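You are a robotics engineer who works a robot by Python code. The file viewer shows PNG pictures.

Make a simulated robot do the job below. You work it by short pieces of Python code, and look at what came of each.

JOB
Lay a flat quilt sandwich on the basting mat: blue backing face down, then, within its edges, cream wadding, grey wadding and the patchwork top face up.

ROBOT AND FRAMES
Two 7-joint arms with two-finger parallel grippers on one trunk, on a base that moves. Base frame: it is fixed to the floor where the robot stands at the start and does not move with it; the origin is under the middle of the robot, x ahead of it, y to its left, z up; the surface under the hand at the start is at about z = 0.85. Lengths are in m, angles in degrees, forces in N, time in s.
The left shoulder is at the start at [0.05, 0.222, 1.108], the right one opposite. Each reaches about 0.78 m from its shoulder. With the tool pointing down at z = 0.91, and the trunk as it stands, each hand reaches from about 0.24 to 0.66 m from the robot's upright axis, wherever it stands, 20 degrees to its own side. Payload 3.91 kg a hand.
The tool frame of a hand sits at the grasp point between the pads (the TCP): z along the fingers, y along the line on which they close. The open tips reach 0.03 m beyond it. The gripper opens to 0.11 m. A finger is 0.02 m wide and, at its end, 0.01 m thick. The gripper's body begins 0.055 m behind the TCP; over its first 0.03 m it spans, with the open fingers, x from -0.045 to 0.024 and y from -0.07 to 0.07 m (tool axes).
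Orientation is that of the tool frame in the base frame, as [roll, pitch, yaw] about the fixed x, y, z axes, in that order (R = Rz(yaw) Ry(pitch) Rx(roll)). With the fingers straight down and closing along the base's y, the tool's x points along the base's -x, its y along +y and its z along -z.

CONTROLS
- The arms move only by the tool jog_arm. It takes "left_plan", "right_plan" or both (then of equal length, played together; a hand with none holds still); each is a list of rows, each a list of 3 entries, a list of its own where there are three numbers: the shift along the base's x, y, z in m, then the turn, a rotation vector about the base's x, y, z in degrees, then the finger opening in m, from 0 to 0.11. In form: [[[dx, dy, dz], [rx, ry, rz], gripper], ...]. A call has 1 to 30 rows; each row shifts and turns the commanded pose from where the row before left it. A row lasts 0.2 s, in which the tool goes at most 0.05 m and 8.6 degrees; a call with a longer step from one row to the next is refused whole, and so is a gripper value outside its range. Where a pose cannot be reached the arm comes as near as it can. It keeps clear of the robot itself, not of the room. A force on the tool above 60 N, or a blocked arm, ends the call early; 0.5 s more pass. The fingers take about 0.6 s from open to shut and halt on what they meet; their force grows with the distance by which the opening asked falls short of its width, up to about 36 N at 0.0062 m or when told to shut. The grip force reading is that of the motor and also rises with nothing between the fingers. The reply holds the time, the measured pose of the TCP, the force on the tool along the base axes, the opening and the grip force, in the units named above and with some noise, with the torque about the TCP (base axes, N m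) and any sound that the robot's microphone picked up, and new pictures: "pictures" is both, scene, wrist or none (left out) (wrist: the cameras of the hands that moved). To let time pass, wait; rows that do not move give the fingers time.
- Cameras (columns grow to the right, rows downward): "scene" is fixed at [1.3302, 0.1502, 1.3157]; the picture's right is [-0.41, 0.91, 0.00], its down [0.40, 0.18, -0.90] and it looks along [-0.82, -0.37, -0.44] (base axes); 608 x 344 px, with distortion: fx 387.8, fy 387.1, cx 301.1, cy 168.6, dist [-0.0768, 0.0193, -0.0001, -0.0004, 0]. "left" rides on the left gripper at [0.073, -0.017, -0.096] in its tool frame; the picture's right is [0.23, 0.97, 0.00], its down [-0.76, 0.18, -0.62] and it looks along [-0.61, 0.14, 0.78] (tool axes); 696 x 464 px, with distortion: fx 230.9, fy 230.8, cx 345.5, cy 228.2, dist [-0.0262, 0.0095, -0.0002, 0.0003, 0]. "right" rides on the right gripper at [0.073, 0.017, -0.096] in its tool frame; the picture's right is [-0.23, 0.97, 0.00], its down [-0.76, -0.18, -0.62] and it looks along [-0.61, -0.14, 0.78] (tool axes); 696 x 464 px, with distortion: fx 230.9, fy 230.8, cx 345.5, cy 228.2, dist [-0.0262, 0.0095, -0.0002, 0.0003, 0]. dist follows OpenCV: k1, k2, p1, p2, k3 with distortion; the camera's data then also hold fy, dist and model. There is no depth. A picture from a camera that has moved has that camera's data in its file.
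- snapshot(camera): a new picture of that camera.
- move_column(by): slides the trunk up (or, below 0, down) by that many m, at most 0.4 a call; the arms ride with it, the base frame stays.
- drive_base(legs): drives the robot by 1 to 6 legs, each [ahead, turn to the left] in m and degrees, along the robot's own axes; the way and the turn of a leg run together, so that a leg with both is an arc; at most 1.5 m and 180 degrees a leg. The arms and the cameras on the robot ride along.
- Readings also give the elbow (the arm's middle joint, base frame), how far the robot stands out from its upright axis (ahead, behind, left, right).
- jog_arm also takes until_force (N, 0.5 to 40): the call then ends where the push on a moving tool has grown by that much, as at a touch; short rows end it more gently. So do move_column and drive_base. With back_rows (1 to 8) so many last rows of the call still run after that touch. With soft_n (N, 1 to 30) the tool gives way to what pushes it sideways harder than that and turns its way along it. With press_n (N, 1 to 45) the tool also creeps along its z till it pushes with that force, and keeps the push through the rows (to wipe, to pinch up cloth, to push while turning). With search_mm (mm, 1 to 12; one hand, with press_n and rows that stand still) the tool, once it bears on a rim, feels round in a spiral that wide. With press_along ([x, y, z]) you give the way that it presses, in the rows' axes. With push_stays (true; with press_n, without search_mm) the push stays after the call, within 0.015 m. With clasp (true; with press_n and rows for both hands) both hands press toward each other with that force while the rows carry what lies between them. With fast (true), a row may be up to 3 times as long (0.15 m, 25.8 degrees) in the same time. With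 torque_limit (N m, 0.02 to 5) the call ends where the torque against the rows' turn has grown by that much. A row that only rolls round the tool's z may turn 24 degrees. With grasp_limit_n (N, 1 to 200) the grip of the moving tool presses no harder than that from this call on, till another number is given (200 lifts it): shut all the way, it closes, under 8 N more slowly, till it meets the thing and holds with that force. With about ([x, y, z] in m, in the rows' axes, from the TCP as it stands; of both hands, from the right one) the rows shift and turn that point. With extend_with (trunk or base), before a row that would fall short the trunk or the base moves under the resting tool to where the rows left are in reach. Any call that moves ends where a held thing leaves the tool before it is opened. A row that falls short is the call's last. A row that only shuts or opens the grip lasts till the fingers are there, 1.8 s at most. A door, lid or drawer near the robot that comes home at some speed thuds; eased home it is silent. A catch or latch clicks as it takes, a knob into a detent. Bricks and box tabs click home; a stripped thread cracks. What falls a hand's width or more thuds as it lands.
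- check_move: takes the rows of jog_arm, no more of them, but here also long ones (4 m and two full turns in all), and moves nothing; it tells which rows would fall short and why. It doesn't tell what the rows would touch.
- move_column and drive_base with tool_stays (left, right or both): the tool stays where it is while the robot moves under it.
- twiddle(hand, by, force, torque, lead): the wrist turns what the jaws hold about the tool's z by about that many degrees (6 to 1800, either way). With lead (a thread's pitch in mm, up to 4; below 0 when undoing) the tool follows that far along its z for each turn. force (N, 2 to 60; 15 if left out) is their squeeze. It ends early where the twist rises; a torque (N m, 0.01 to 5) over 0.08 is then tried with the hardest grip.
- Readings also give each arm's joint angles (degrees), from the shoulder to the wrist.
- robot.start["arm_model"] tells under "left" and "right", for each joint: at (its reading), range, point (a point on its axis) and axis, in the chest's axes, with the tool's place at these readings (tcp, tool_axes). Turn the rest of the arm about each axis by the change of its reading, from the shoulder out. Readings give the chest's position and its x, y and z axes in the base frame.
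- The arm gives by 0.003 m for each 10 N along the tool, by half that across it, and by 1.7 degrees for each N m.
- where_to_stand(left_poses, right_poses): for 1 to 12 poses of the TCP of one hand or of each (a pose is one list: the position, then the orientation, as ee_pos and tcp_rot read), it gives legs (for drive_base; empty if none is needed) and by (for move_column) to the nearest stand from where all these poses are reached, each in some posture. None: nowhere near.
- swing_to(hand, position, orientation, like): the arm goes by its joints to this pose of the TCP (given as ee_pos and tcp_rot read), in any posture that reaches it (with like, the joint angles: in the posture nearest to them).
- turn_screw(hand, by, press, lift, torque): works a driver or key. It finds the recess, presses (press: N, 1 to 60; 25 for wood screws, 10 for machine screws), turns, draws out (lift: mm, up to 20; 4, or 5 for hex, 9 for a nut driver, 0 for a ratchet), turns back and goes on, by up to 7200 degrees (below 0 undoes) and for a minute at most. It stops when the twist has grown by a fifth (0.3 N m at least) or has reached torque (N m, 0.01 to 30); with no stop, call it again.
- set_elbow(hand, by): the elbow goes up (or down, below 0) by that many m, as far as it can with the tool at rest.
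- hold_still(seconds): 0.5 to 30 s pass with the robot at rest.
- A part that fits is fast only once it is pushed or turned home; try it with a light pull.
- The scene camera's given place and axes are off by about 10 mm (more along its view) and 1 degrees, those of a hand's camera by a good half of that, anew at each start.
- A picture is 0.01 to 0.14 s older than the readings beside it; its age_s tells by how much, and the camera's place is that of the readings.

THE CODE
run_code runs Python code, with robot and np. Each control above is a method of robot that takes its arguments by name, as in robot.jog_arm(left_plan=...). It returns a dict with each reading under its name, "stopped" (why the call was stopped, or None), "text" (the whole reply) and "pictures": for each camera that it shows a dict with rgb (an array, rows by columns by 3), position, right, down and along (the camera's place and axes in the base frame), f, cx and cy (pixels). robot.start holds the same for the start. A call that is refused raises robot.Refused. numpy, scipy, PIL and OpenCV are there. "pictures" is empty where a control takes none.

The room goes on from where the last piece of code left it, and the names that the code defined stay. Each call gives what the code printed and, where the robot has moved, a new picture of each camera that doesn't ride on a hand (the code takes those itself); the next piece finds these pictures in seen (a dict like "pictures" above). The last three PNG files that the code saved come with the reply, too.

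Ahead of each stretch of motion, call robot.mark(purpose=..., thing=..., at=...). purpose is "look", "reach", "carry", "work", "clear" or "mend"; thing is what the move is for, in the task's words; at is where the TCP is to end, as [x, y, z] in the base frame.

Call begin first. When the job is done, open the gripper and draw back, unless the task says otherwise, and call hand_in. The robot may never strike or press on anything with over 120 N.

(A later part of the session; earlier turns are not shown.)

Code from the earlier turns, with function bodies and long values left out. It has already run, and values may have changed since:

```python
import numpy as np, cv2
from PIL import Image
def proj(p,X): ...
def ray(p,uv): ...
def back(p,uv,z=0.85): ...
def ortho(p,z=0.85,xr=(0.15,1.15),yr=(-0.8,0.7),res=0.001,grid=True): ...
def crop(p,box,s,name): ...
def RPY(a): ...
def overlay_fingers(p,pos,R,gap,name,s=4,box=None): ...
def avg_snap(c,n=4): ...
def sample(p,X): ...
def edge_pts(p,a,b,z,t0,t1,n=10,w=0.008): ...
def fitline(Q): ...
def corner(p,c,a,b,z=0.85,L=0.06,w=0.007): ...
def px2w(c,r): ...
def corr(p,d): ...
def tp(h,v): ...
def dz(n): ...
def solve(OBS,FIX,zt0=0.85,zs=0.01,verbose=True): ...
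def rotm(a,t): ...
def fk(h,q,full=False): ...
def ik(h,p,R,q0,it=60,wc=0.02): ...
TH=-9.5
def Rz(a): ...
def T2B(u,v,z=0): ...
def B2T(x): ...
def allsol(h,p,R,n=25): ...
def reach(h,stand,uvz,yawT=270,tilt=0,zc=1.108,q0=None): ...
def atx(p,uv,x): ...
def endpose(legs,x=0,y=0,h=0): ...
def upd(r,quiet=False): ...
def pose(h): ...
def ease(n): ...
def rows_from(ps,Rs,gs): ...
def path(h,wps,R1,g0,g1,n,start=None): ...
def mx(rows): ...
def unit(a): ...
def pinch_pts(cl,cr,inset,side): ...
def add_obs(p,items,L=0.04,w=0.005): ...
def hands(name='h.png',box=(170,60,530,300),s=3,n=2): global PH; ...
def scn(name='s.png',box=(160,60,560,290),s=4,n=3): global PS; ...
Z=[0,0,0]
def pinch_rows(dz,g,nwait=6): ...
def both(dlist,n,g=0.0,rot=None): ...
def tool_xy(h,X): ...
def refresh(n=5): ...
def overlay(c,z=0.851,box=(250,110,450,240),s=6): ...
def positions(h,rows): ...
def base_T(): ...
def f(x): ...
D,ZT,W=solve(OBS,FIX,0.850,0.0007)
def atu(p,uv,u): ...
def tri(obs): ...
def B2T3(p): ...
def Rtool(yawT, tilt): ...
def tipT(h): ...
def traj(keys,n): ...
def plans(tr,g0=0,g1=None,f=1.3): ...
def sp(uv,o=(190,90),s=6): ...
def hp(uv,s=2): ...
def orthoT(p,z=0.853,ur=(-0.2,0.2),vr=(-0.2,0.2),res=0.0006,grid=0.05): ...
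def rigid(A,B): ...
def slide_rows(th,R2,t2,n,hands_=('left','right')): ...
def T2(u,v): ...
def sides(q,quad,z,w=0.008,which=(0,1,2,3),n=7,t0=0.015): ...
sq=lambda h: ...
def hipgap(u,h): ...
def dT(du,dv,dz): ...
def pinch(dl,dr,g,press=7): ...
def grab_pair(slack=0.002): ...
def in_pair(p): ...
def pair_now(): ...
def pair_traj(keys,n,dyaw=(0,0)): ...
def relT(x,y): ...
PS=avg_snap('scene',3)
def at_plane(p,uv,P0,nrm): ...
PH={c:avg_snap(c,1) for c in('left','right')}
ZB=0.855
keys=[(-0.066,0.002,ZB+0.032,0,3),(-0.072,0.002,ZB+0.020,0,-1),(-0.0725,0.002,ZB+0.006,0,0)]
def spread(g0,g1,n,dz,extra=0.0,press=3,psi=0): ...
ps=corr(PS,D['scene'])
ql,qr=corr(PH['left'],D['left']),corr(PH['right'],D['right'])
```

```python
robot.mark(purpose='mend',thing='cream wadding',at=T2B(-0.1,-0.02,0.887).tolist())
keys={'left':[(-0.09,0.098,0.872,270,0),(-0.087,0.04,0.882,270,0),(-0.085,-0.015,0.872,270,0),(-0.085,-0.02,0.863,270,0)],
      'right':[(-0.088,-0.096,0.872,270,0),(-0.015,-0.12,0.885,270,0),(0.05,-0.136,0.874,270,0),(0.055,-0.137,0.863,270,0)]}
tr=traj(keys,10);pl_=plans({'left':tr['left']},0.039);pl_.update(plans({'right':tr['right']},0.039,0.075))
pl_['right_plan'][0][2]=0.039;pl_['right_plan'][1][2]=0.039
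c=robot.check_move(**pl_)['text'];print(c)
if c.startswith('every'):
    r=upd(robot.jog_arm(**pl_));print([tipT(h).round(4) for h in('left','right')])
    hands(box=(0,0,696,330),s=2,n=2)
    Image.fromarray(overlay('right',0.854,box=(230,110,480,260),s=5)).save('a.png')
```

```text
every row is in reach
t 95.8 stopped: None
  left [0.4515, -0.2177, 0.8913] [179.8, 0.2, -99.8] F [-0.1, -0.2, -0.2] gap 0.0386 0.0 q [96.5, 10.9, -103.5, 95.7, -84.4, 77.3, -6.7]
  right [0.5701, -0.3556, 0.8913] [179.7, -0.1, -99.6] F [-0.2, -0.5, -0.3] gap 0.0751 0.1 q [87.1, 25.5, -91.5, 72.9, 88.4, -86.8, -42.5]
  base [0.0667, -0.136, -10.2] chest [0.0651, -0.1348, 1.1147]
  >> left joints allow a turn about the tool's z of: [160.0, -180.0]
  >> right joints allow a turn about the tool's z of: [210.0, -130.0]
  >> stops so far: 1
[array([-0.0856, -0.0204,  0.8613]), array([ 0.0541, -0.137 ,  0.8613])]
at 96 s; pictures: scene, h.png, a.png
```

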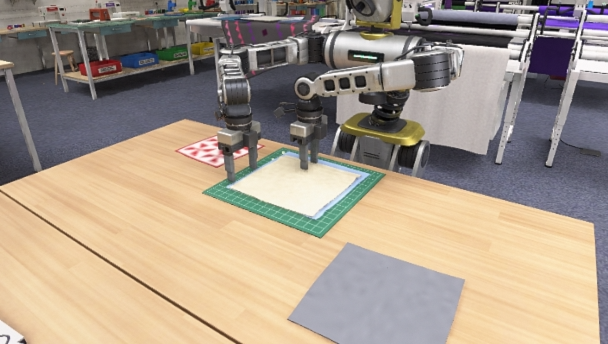

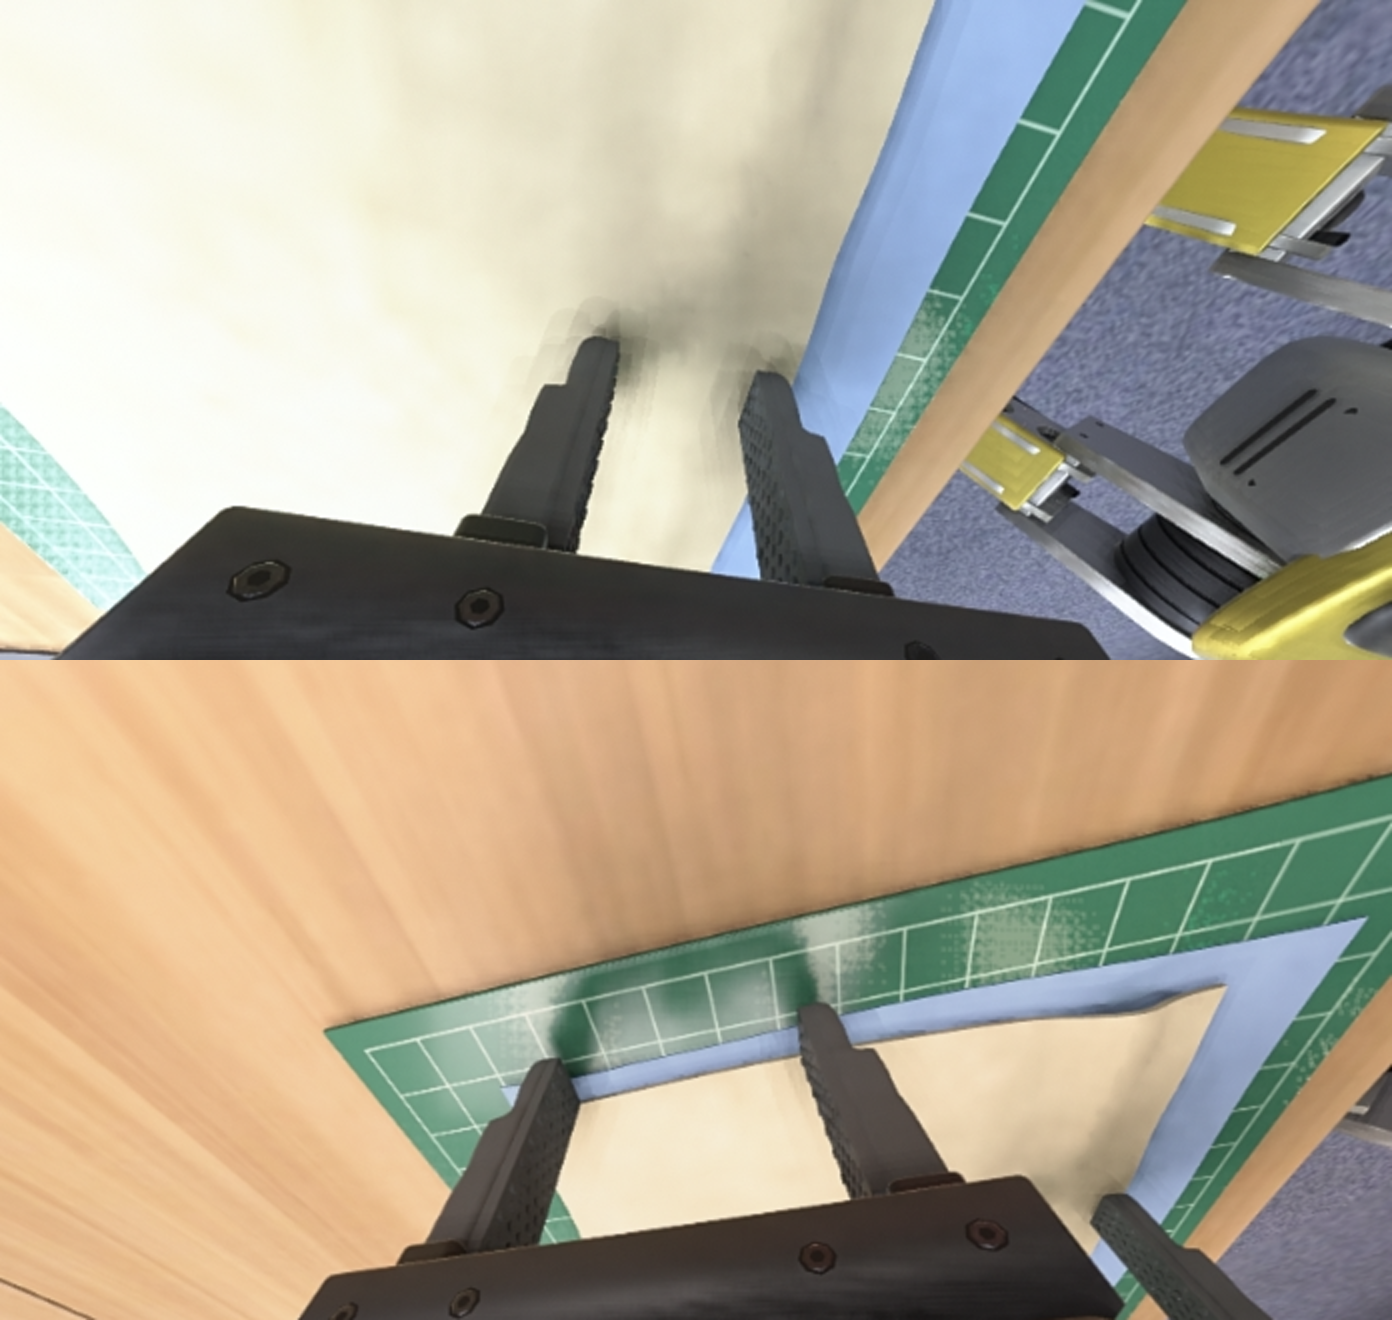

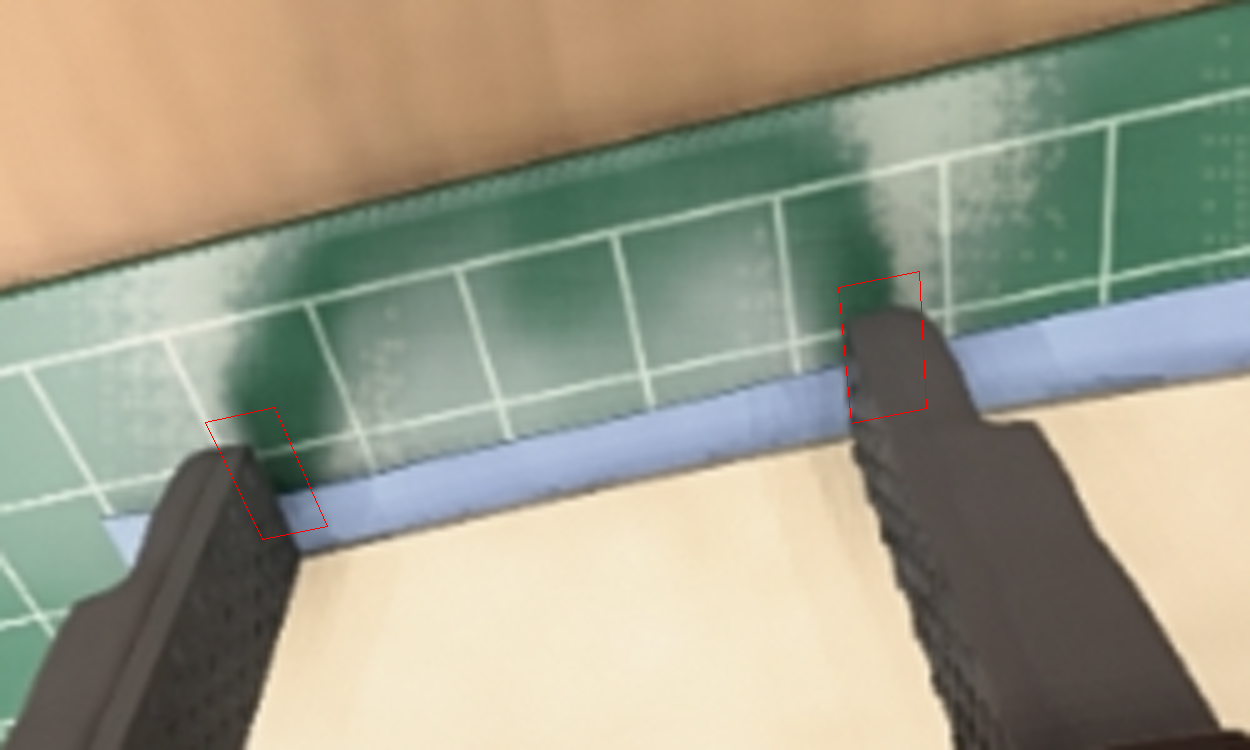

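```python
r=upd(robot.jog_arm(right_plan=[[dT(0,0.001,-0.005),Z,0.075]]+[[Z,Z,0.075]]*4,press_n=7,push_stays=True))
rows=[[dT(0,0,-0.002),Z,0.0386]]+[[Z,Z,0.0386]]*3+[[dT(-0.0025,0,0),Z,0.0386]]*6+[[Z,Z,0.0386]]
r=upd(robot.jog_arm(left_plan=rows,press_n=1.5))
print([tipT(h).round(4) for h in('left','right')])
hands(box=(0,0,696,330),s=2,n=2)
scn(box=(190,90,410,250),s=6)
ps=corr(PS,D['scene']);ql,qr=corr(PH['left'],D['left']),corr(PH['right'],D['right'])
Image.fromarray(np.hstack([orthoT(q,0.855,ur=(-0.18,0.18),vr=(-0.18,0.18),res=0.0007) for q in(ql,qr,ps)])).save('a.png')
```

```text
t 96.9 stopped: None
  left [0.452, -0.2168, 0.8911] [179.9, 0.2, -99.8] F [0.2, 0.1, -0.8] gap 0.0386 0.0 q [96.6, 11.0, -103.5, 95.8, -84.4, 77.3, -6.7]
  right [0.5705, -0.3566, 0.8846] [-180.0, 0.2, -99.6] F [-1.3, -1.4, 6.2] gap 0.075 0.1 q [86.2, 25.3, -91.6, 72.5, 87.8, -85.9, -42.6]
  base [0.0667, -0.136, -10.2] chest [0.065, -0.1333, 1.1142]
  >> right joints allow a turn about the tool's z of: [210.0, -130.0]
  >> stops so far: 1
t 99.4 stopped: None
  left [0.4357, -0.2143, 0.8879] [179.8, -0.1, -99.8] F [1.3, 0.0, 2.1] gap 0.039 0.3 q [96.4, 11.2, -103.9, 99.2, -85.6, 76.6, -3.5]
  right [0.5705, -0.3565, 0.8846] [-180.0, 0.2, -99.6] F [-2.0, 0.0, 6.5] gap 0.075 0.0 q [86.2, 25.3, -91.6, 72.5, 87.8, -85.9, -42.7]
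  base [0.0667, -0.136, -10.2] chest [0.0648, -0.1332, 1.1142]
  >> left joints allow a turn about the tool's z of: [160.0, -210.0]
  >> stops so far: 1
[array([-0.1017, -0.0198,  0.8579]), array([ 0.0548, -0.1376,  0.8546])]
at 99 s; pictures: scene, h.png, s.png, a.png
```

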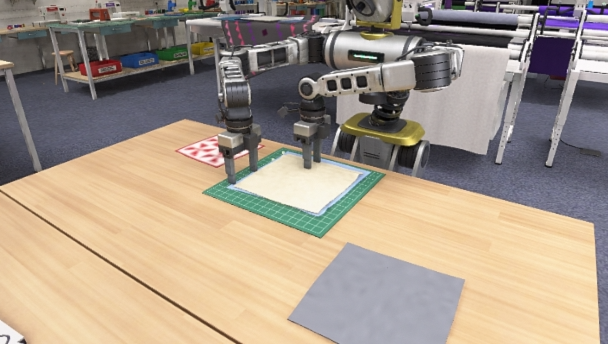

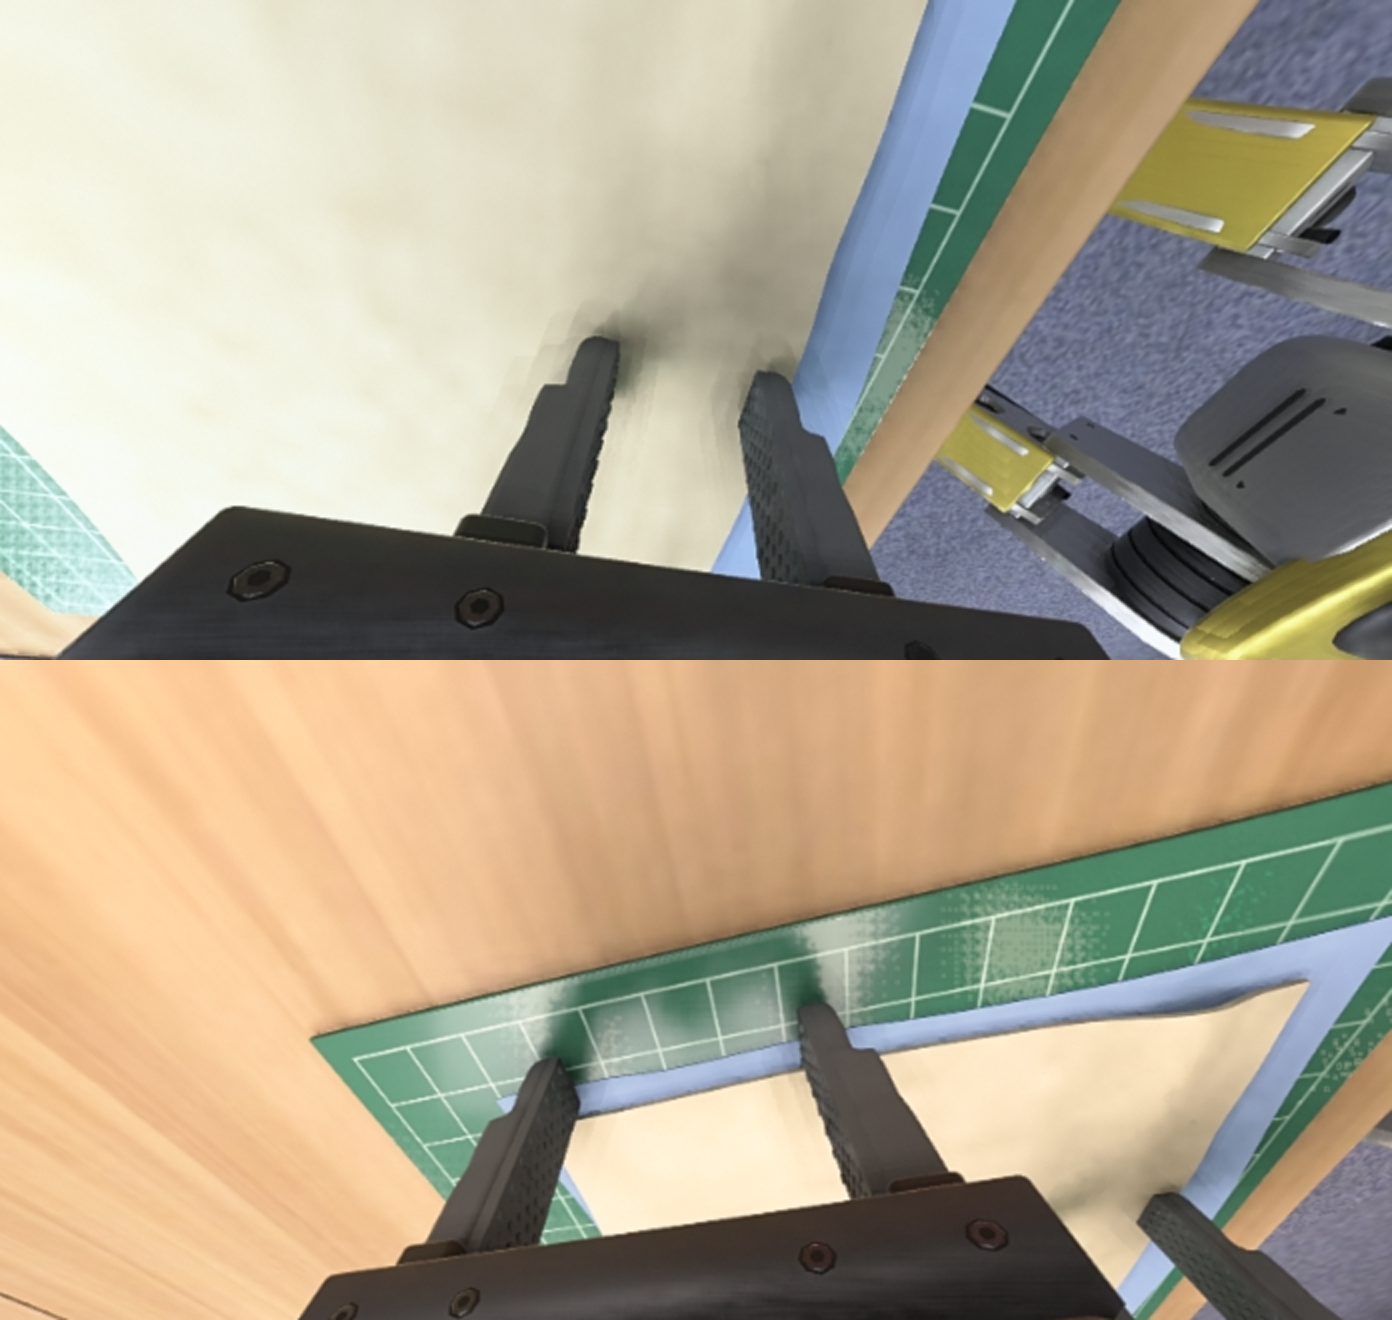

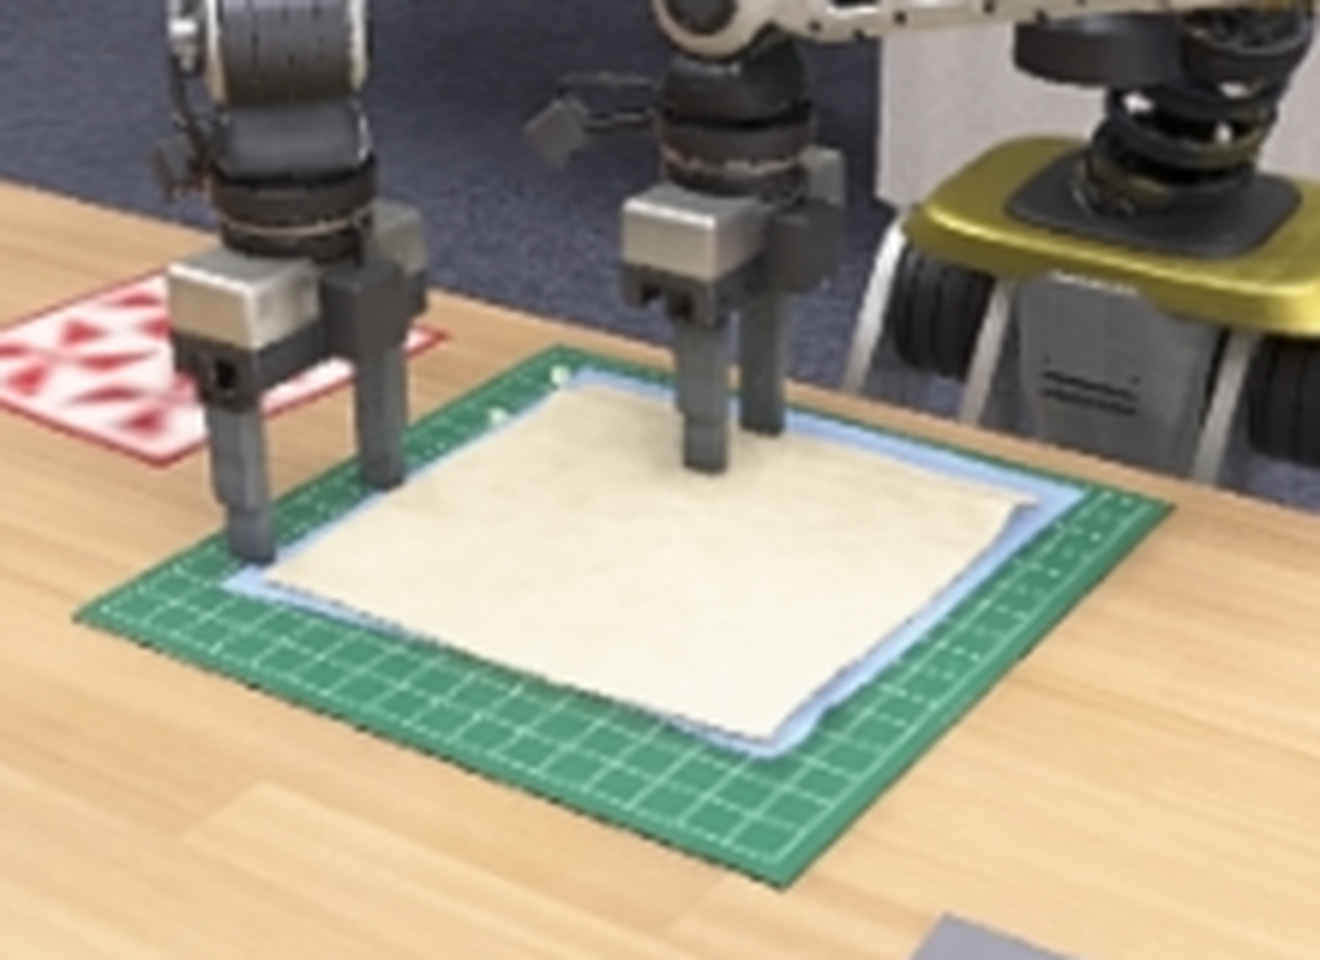

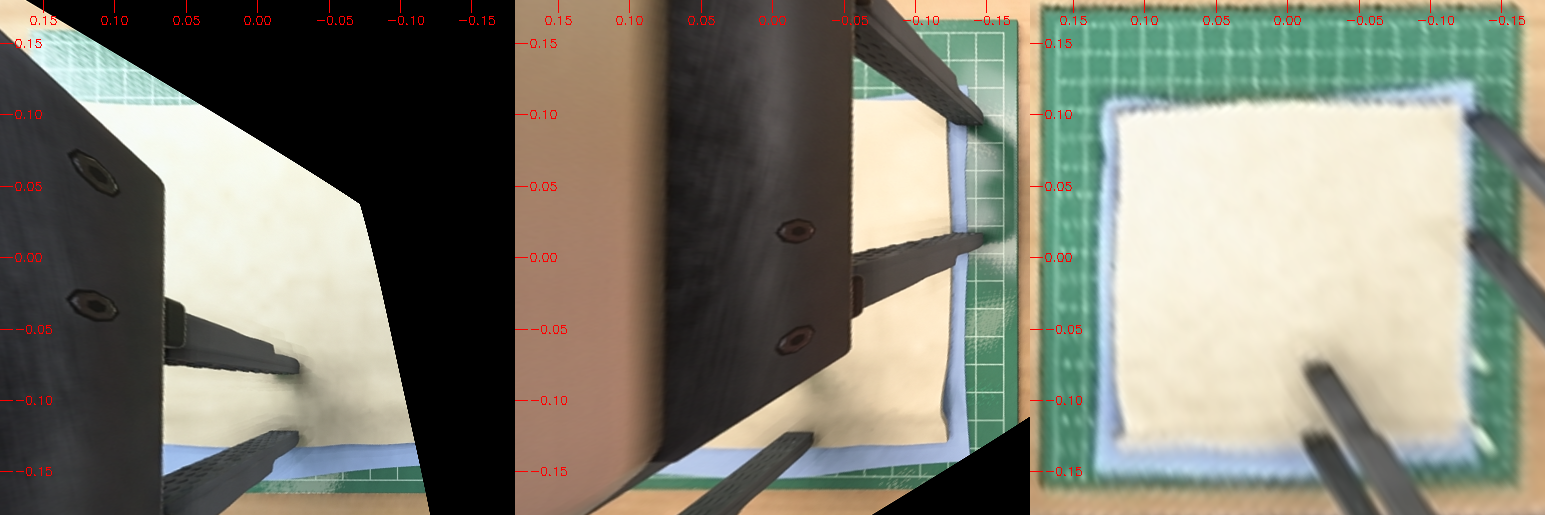

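```python
def profile_edges(q,v,u0,u1,z=0.8555):
    us=np.arange(u0,u1,0.0003);X=np.array([[T2B(u,v+dv,z) for dv in(-.002,0,.002)] for u in us]);c=sample(q,X).mean(1)
    s=c.sum(1,keepdims=True)+1e-6;ch=c/s
    lab=np.where(s[:,0]<200,'k',np.where(ch[:,1]-ch[:,0]>0.05,np.where(ch[:,2]>ch[:,1],'b','g'),np.where(ch[:,2]-ch[:,0]>0.03,'b',np.where(ch[:,1]>ch[:,0]+0.01,'g','c'))))
    out=[];i=0
    while i<len(us):
        j=i
        while j<len(us) and lab[j]==lab[i]: j+=1
        if j-i>=5: out.append(f'{lab[i]}[{us[i]*1000:.0f},{us[j-1]*1000:.0f}]')
        i=j
    return ' '.join(out)
for v in(-0.09,-0.06,-0.04): print(v,profile_edges(ql,v,-0.168,-0.11))
rows=[[Z,Z,0.039]]+[[dT(-0.0025,0,0),Z,0.039]]*4+[[Z,Z,0.039]]
r=upd(robot.jog_arm(left_plan=rows,press_n=1.2))
print([tipT(h).round(4) for h in('left','right')])
hands(box=(0,0,696,330),s=2,n=2)
scn(box=(190,90,410,250),s=6)
ps=corr(PS,D['scene']);ql,qr=corr(PH['left'],D['left']),corr(PH['right'],D['right'])
for v in(-0.09,-0.06,-0.04): print(v,profile_edges(ql,v,-0.168,-0.11))
Image.fromarray(np.hstack([orthoT(q,0.855,ur=(-0.18,0.18),vr=(-0.18,0.18),res=0.0007) for q in(ql,qr,ps)])).save('a.png')
```

```text
-0.09 c[-168,-165] g[-164,-147] b[-147,-131] c[-131,-110]
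-0.06 c[-168,-165] g[-164,-151] b[-150,-131] c[-130,-110]
-0.04 c[-168,-164] g[-164,-153] b[-153,-132] c[-132,-110]
t 101.1 stopped: None
  left [0.4268, -0.2132, 0.8867] [179.7, 0.0, -99.8] F [1.1, -0.4, 2.5] gap 0.0386 0.1 q [96.5, 11.4, -103.9, 101.3, -85.8, 76.5, -1.6]
  right [0.5705, -0.3565, 0.8846] [-180.0, 0.2, -99.6] F [-2.3, -0.8, 7.3] gap 0.075 0.0 q [86.2, 25.3, -91.6, 72.5, 87.8, -85.9, -42.7]
  base [0.0667, -0.136, -10.2] chest [0.0648, -0.1332, 1.1142]
  >> left joints allow a turn about the tool's z of: [170.0, -170.0]
  >> stops so far: 1
[array([-0.1107, -0.0201,  0.8567]), array([ 0.0548, -0.1376,  0.8546])]
-0.09 c[-168,-164] g[-164,-147] b[-147,-140] c[-139,-110]
-0.06 c[-168,-164] g[-164,-151] b[-150,-140] c[-139,-110]
-0.04 c[-168,-164] g[-164,-154] b[-153,-141] c[-141,-110]
at 101 s; pictures: scene, h.png, s.png, a.png
```

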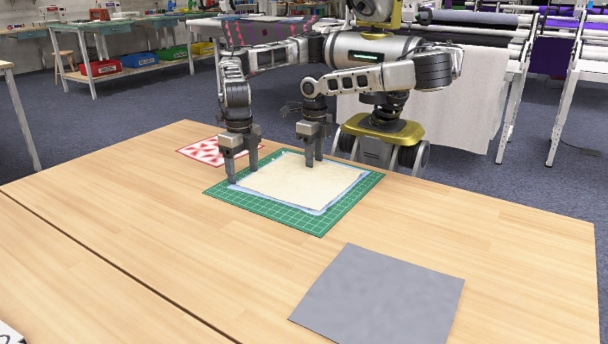

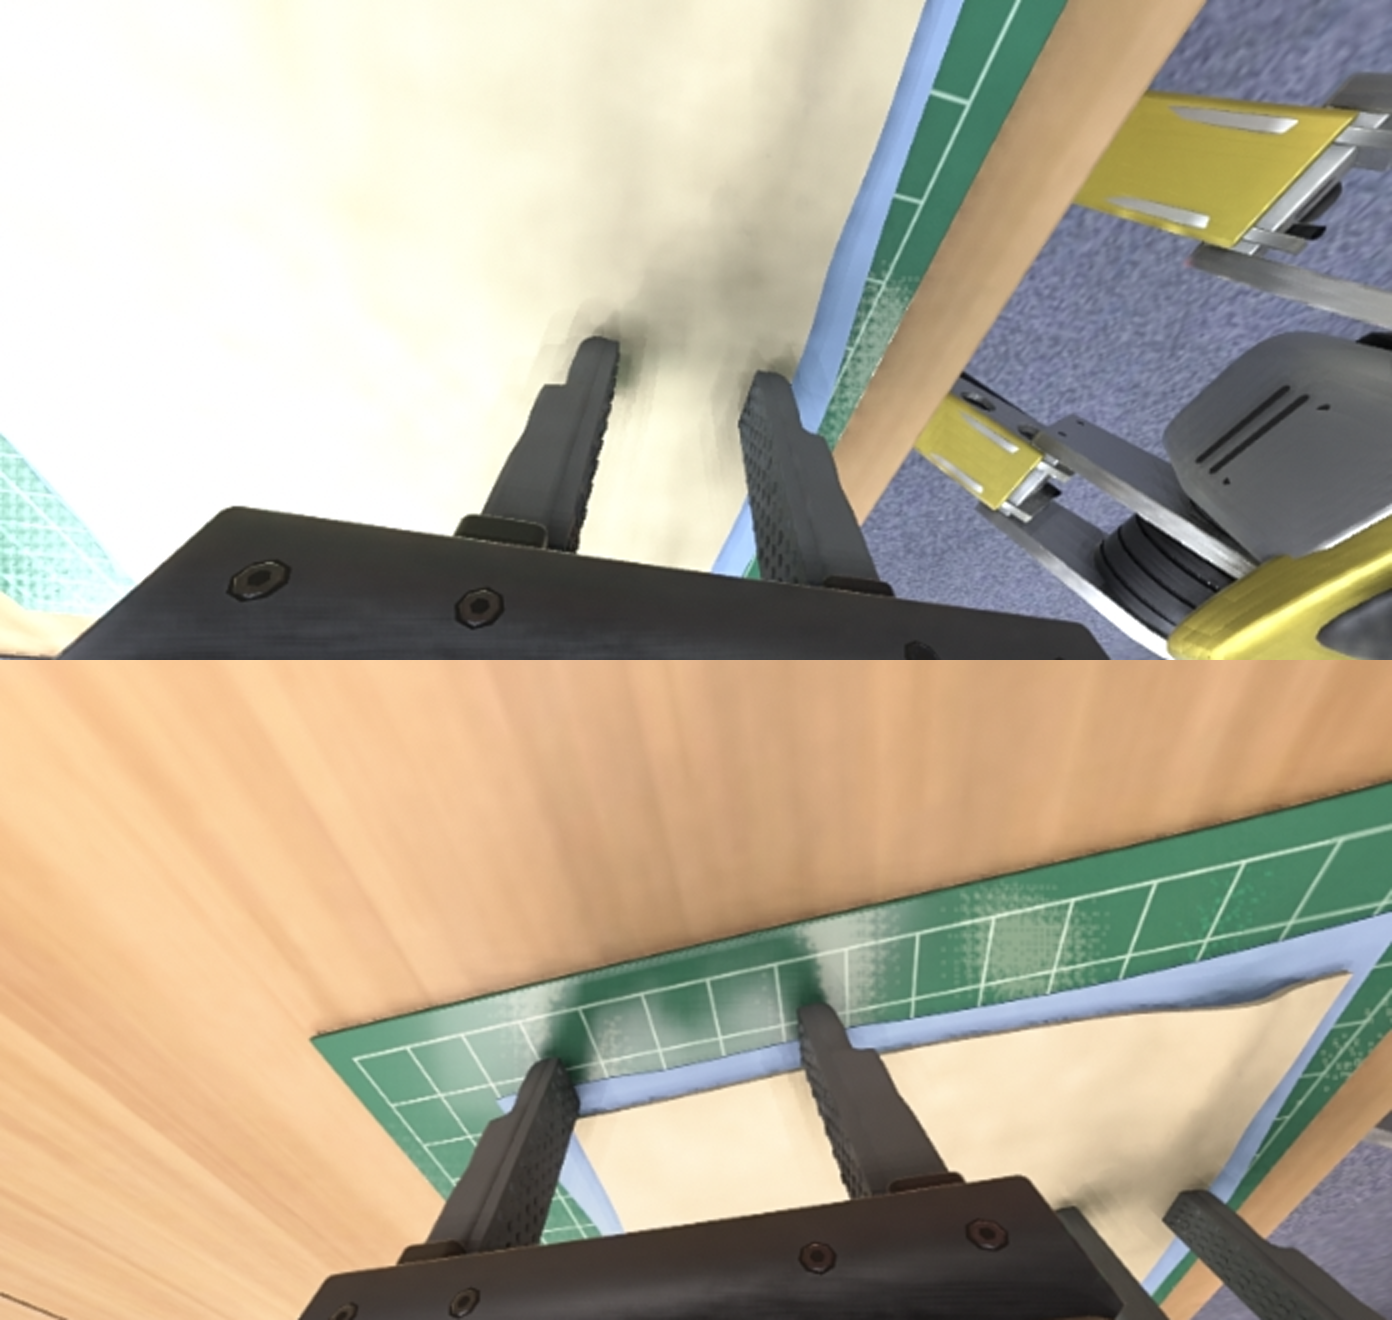

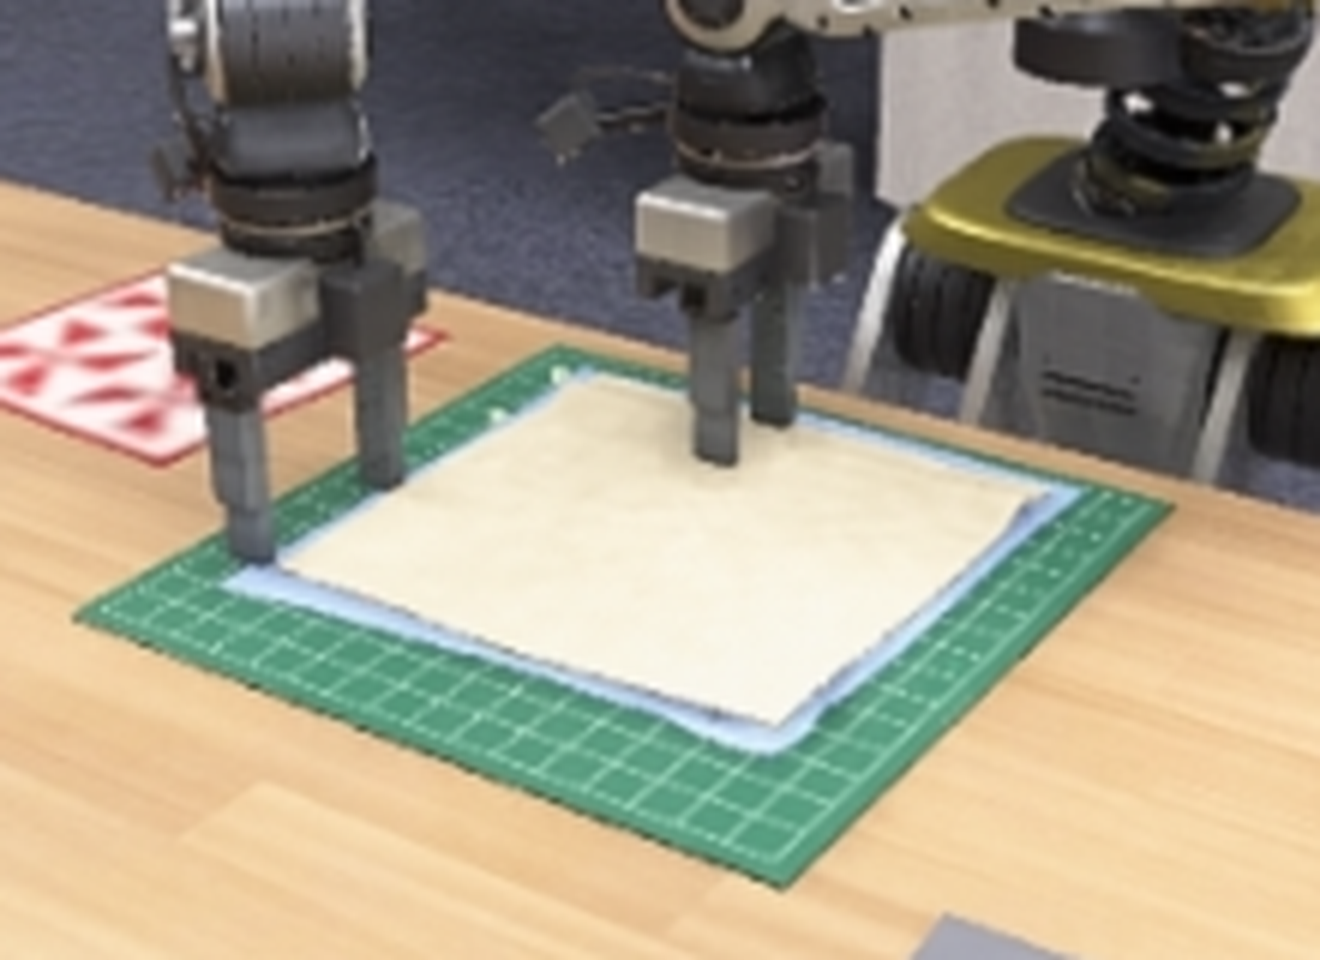

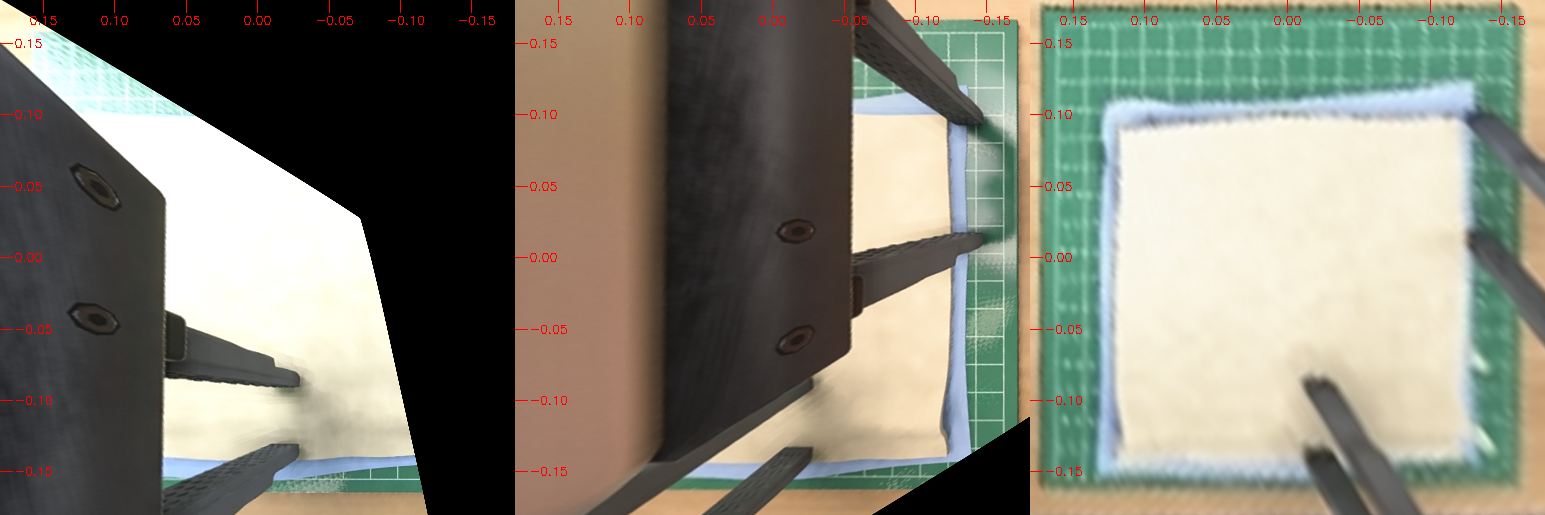

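```python
rows=[[Z,Z,0.039]]+[[dT(0.00275,0,0),Z,0.039]]*4+[[Z,Z,0.039]]
r=upd(robot.jog_arm(left_plan=rows,press_n=2.0),True)
robot.mark(purpose='clear',thing='cream wadding',at=T2B(0.0,0.1,0.97).tolist())
l,rr=tipT('left'),tipT('right')
keys={'left':[(l[0],l[1],0.875,270,0),(-0.05,0.07,0.935,270,0),(-0.02,0.10,0.945,270,0)],'right':[(rr[0],rr[1],0.875,270,0),(0.045,-0.115,0.93,270,0),(0.04,-0.09,0.945,270,0)]}
tr=traj(keys,8);pl_=plans({'left':tr['left']},0.039);pl_.update(plans({'right':tr['right']},0.075))
for i,g in enumerate(np.linspace(0.075,0.036,5)): pl_['right_plan'][3+i][2]=float(round(g,4))
c=robot.check_move(**pl_)['text'];print(c)
r=upd(robot.jog_arm(**pl_))
hands(box=(0,0,696,330),s=2,n=2)
scn(box=(190,90,410,250),s=6)
ps=corr(PS,D['scene']);ql,qr=corr(PH['left'],D['left']),corr(PH['right'],D['right'])
Image.fromarray(np.hstack([orthoT(q,0.855,ur=(-0.18,0.18),vr=(-0.18,0.18),res=0.0007) for q in(ql,qr,ps)])).save('a.png')
```

```text
every row is in reach
t 104.6 stopped: None
  left [0.5367, -0.1099, 0.9742] [179.7, -0.1, -99.2] F [-0.1, -0.4, 0.7] gap 0.0386 0.0 q [103.1, 29.2, -98.4, 93.3, -78.4, 87.7, -26.8]
  right [0.5628, -0.3046, 0.9714] [179.5, -0.2, -99.3] F [-0.6, -0.5, 0.8] gap 0.0365 0.0 q [94.3, 19.9, -87.7, 73.5, 92.9, -95.1, -36.5]
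  base [0.0667, -0.136, -10.2] chest [0.0651, -0.1338, 1.1142]
  >> left joints allow a turn about the tool's z of: [140.0, -220.0]
  >> right joints allow a turn about the tool's z of: [210.0, -130.0]
  >> stops so far: 1
at 105 s; pictures: scene, h.png, s.png, a.png
```

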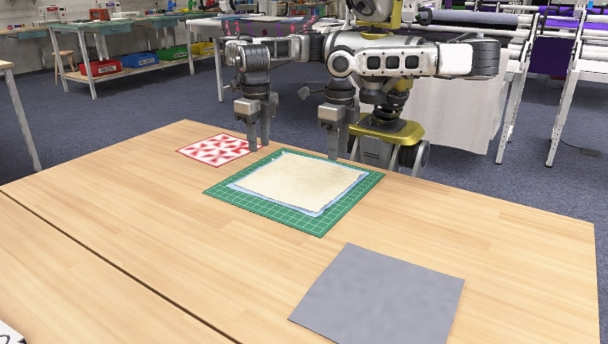

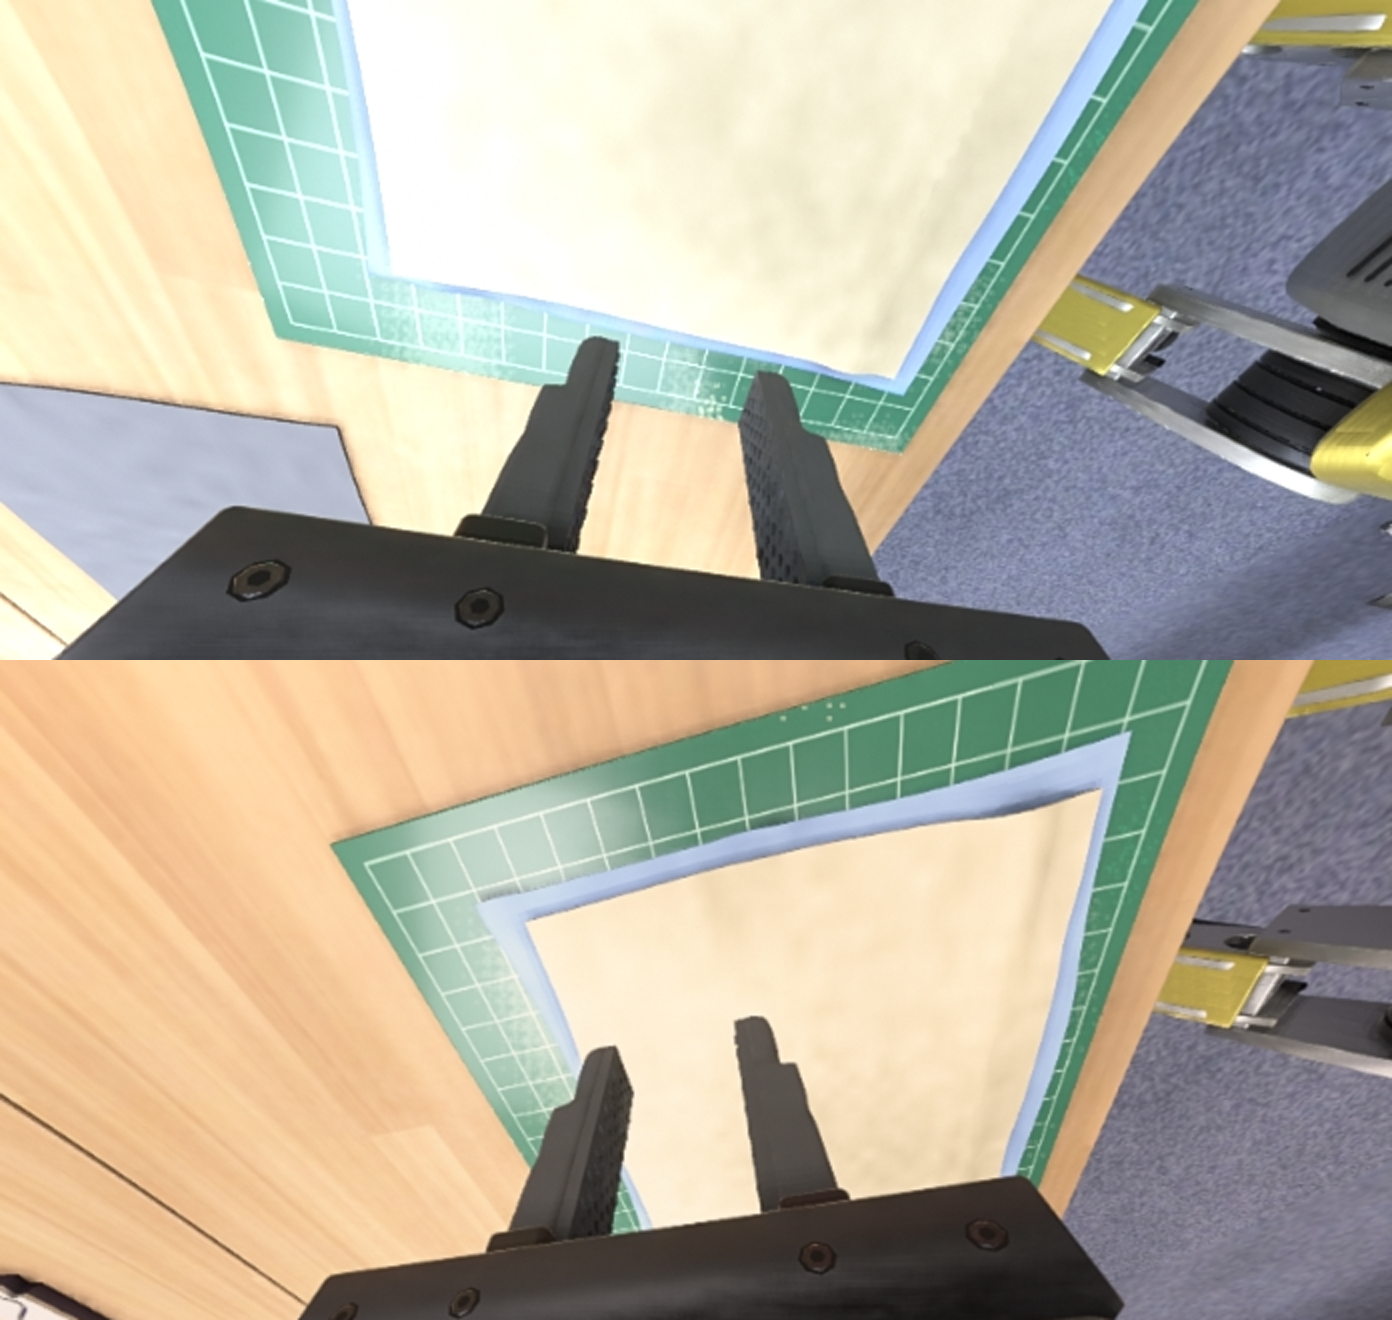

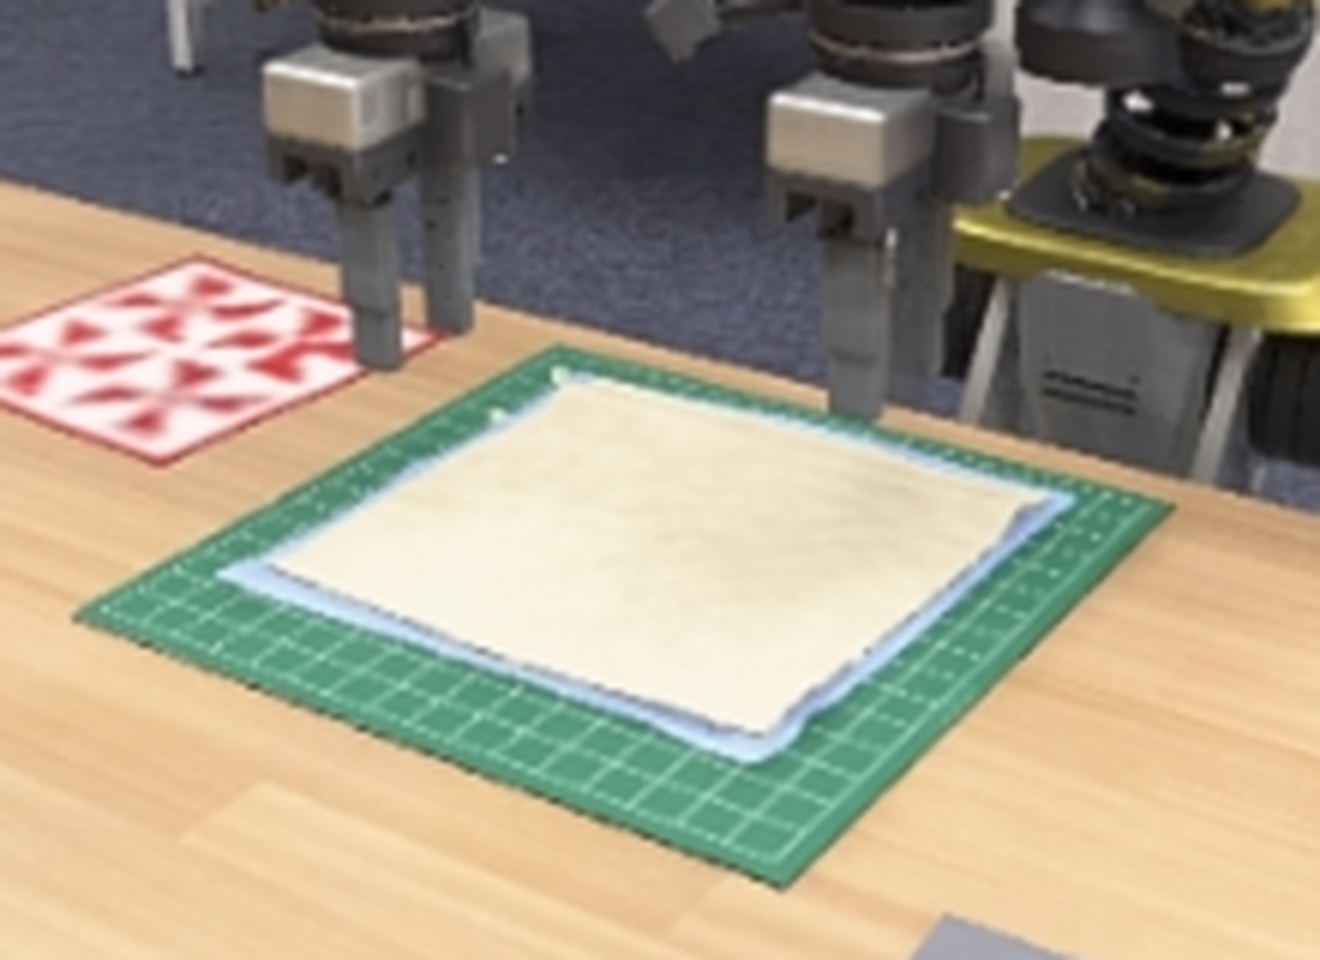

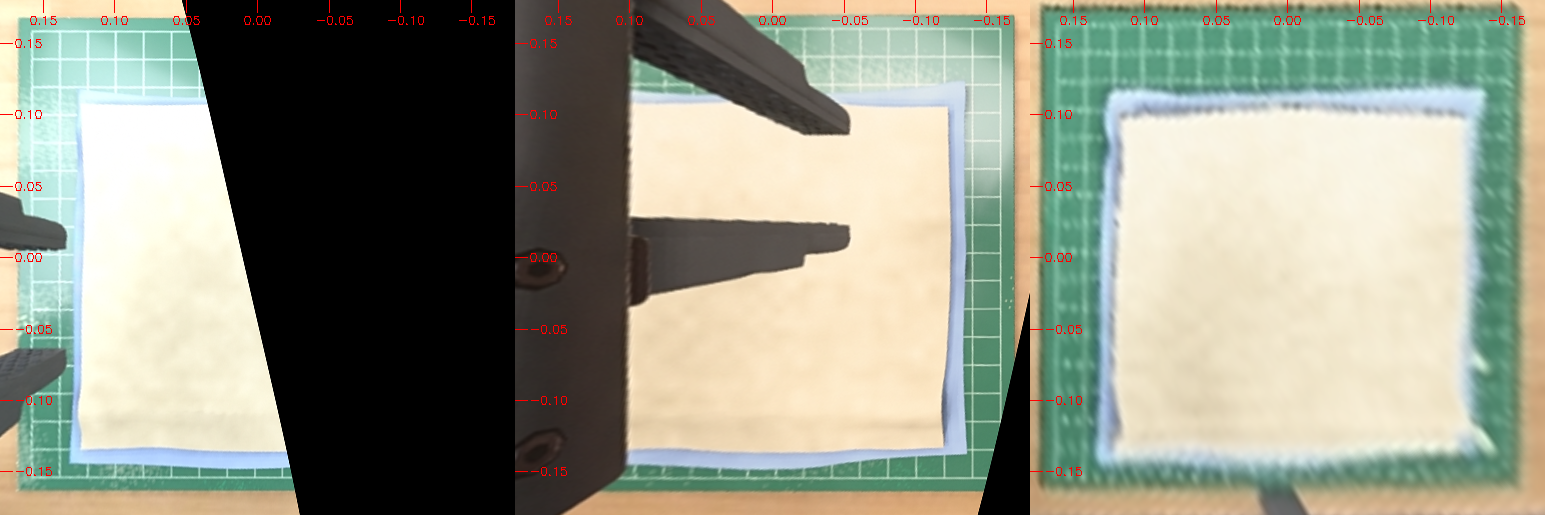

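```python
for v in(-0.11,-0.06,0.0,0.06): print('R',v,profile_edges(qr,v,-0.165,-0.11),'|',profile_edges(qr,v,0.09,0.14))
for v in(0.05,0.08,0.11): print('L',v,profile_edges(ql,v,-0.165,-0.11),'|',profile_edges(ql,v,0.09,0.14))
gq=[B2T(W[f'grey{i}']) for i in range(4)]
pl,pr,ya=pinch_pts(gq[0],gq[1],0.032,0.021);print(pl,pr,ya)
def mingap(legs,b):
    m=9
    for s,t in legs:
        for k in np.linspace(0,1,21):
            e=endpose([[s*k,t*k]],*b);m=min(m,hipgap(e[0],e[2]))
        b=e
    return m,b
b0=base_T()
for legs in([[0.0,64],[0.10,0],[0.03,-40],[0.04,-10]],[[0.0,68],[0.10,0],[0.025,-42],[0.045,-12]],[[0.005,66],[0.10,0],[0.02,-40],[0.042,-12]]):
    m,b=mingap(legs,b0);print(legs,round(m,3),np.round(b,3))
    o=[reach(h,b,(*p,0.882),270+ya,zc=1.11) for h,p in(('left',pl),('right',pr))]
    print('   ',*[f'| e={e:.3f} m={m:.0f} {q.round().astype(int).tolist()}' for q,e,m in o])
```

```text
R -0.11 c[-165,-163] g[-163,-139] b[-138,-134] c[-134,-110] | c[90,106] b[106,111] g[111,140]
R -0.06 c[-165,-163] g[-163,-143] b[-142,-135] c[-134,-110] | c[90,107] b[107,112] g[112,120] g[121,140]
R 0.0 c[-165,-163] g[-163,-148] b[-148,-137] c[-137,-110] | c[90,100] k[100,118] c[118,140]
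R 0.06 c[-165,-163] g[-163,-146] b[-146,-135] c[-134,-110] | c[90,109] b[109,114] g[114,124] k[124,140]
L 0.05 c[-165,-163] g[-163,-147] b[-147,-134] c[-134,-110] | c[90,106] b[106,112] g[112,118] g[119,140]
L 0.08 c[-165,-163] g[-163,-146] b[-146,-133] c[-132,-110] | c[90,106] b[106,114] g[114,117] g[121,138]
L 0.11 c[-165,-163] g[-163,-145] b[-145,-134] c[-133,-110] | c[90,106] b[107,117] b[118,120] g[120,138]
[0.17246904 0.4257214 ] [0.18379844 0.24362388] 3.5601302411692926
[[0.0, 64], [0.1, 0], [0.03, -40], [0.04, -10]] 0.031 [-0.374  0.119 13.3  ]
    | e=0.000 m=30 [88, 17, -95, 45, -87, 85, -72] | e=0.000 m=20 [85, -3, -86, 39, 83, -88, -38]
[[0.0, 68], [0.1, 0], [0.025, -42], [0.045, -12]] 0.038 [-0.381  0.121 13.3  ]
    | e=0.000 m=30 [88, 15, -95, 41, -87, 85, -73] | e=0.000 m=19 [84, -4, -85, 36, 83, -88, -40]
[[0.005, 66], [0.1, 0], [0.02, -40], [0.042, -12]] 0.032 [-0.379  0.118 13.3  ]
    | e=0.000 m=30 [88, 15, -95, 42, -87, 85, -73] | e=0.000 m=18 [84, -5, -85, 35, 82, -88, -40]
at 105 s; pictures: none, as the robot has not moved
```

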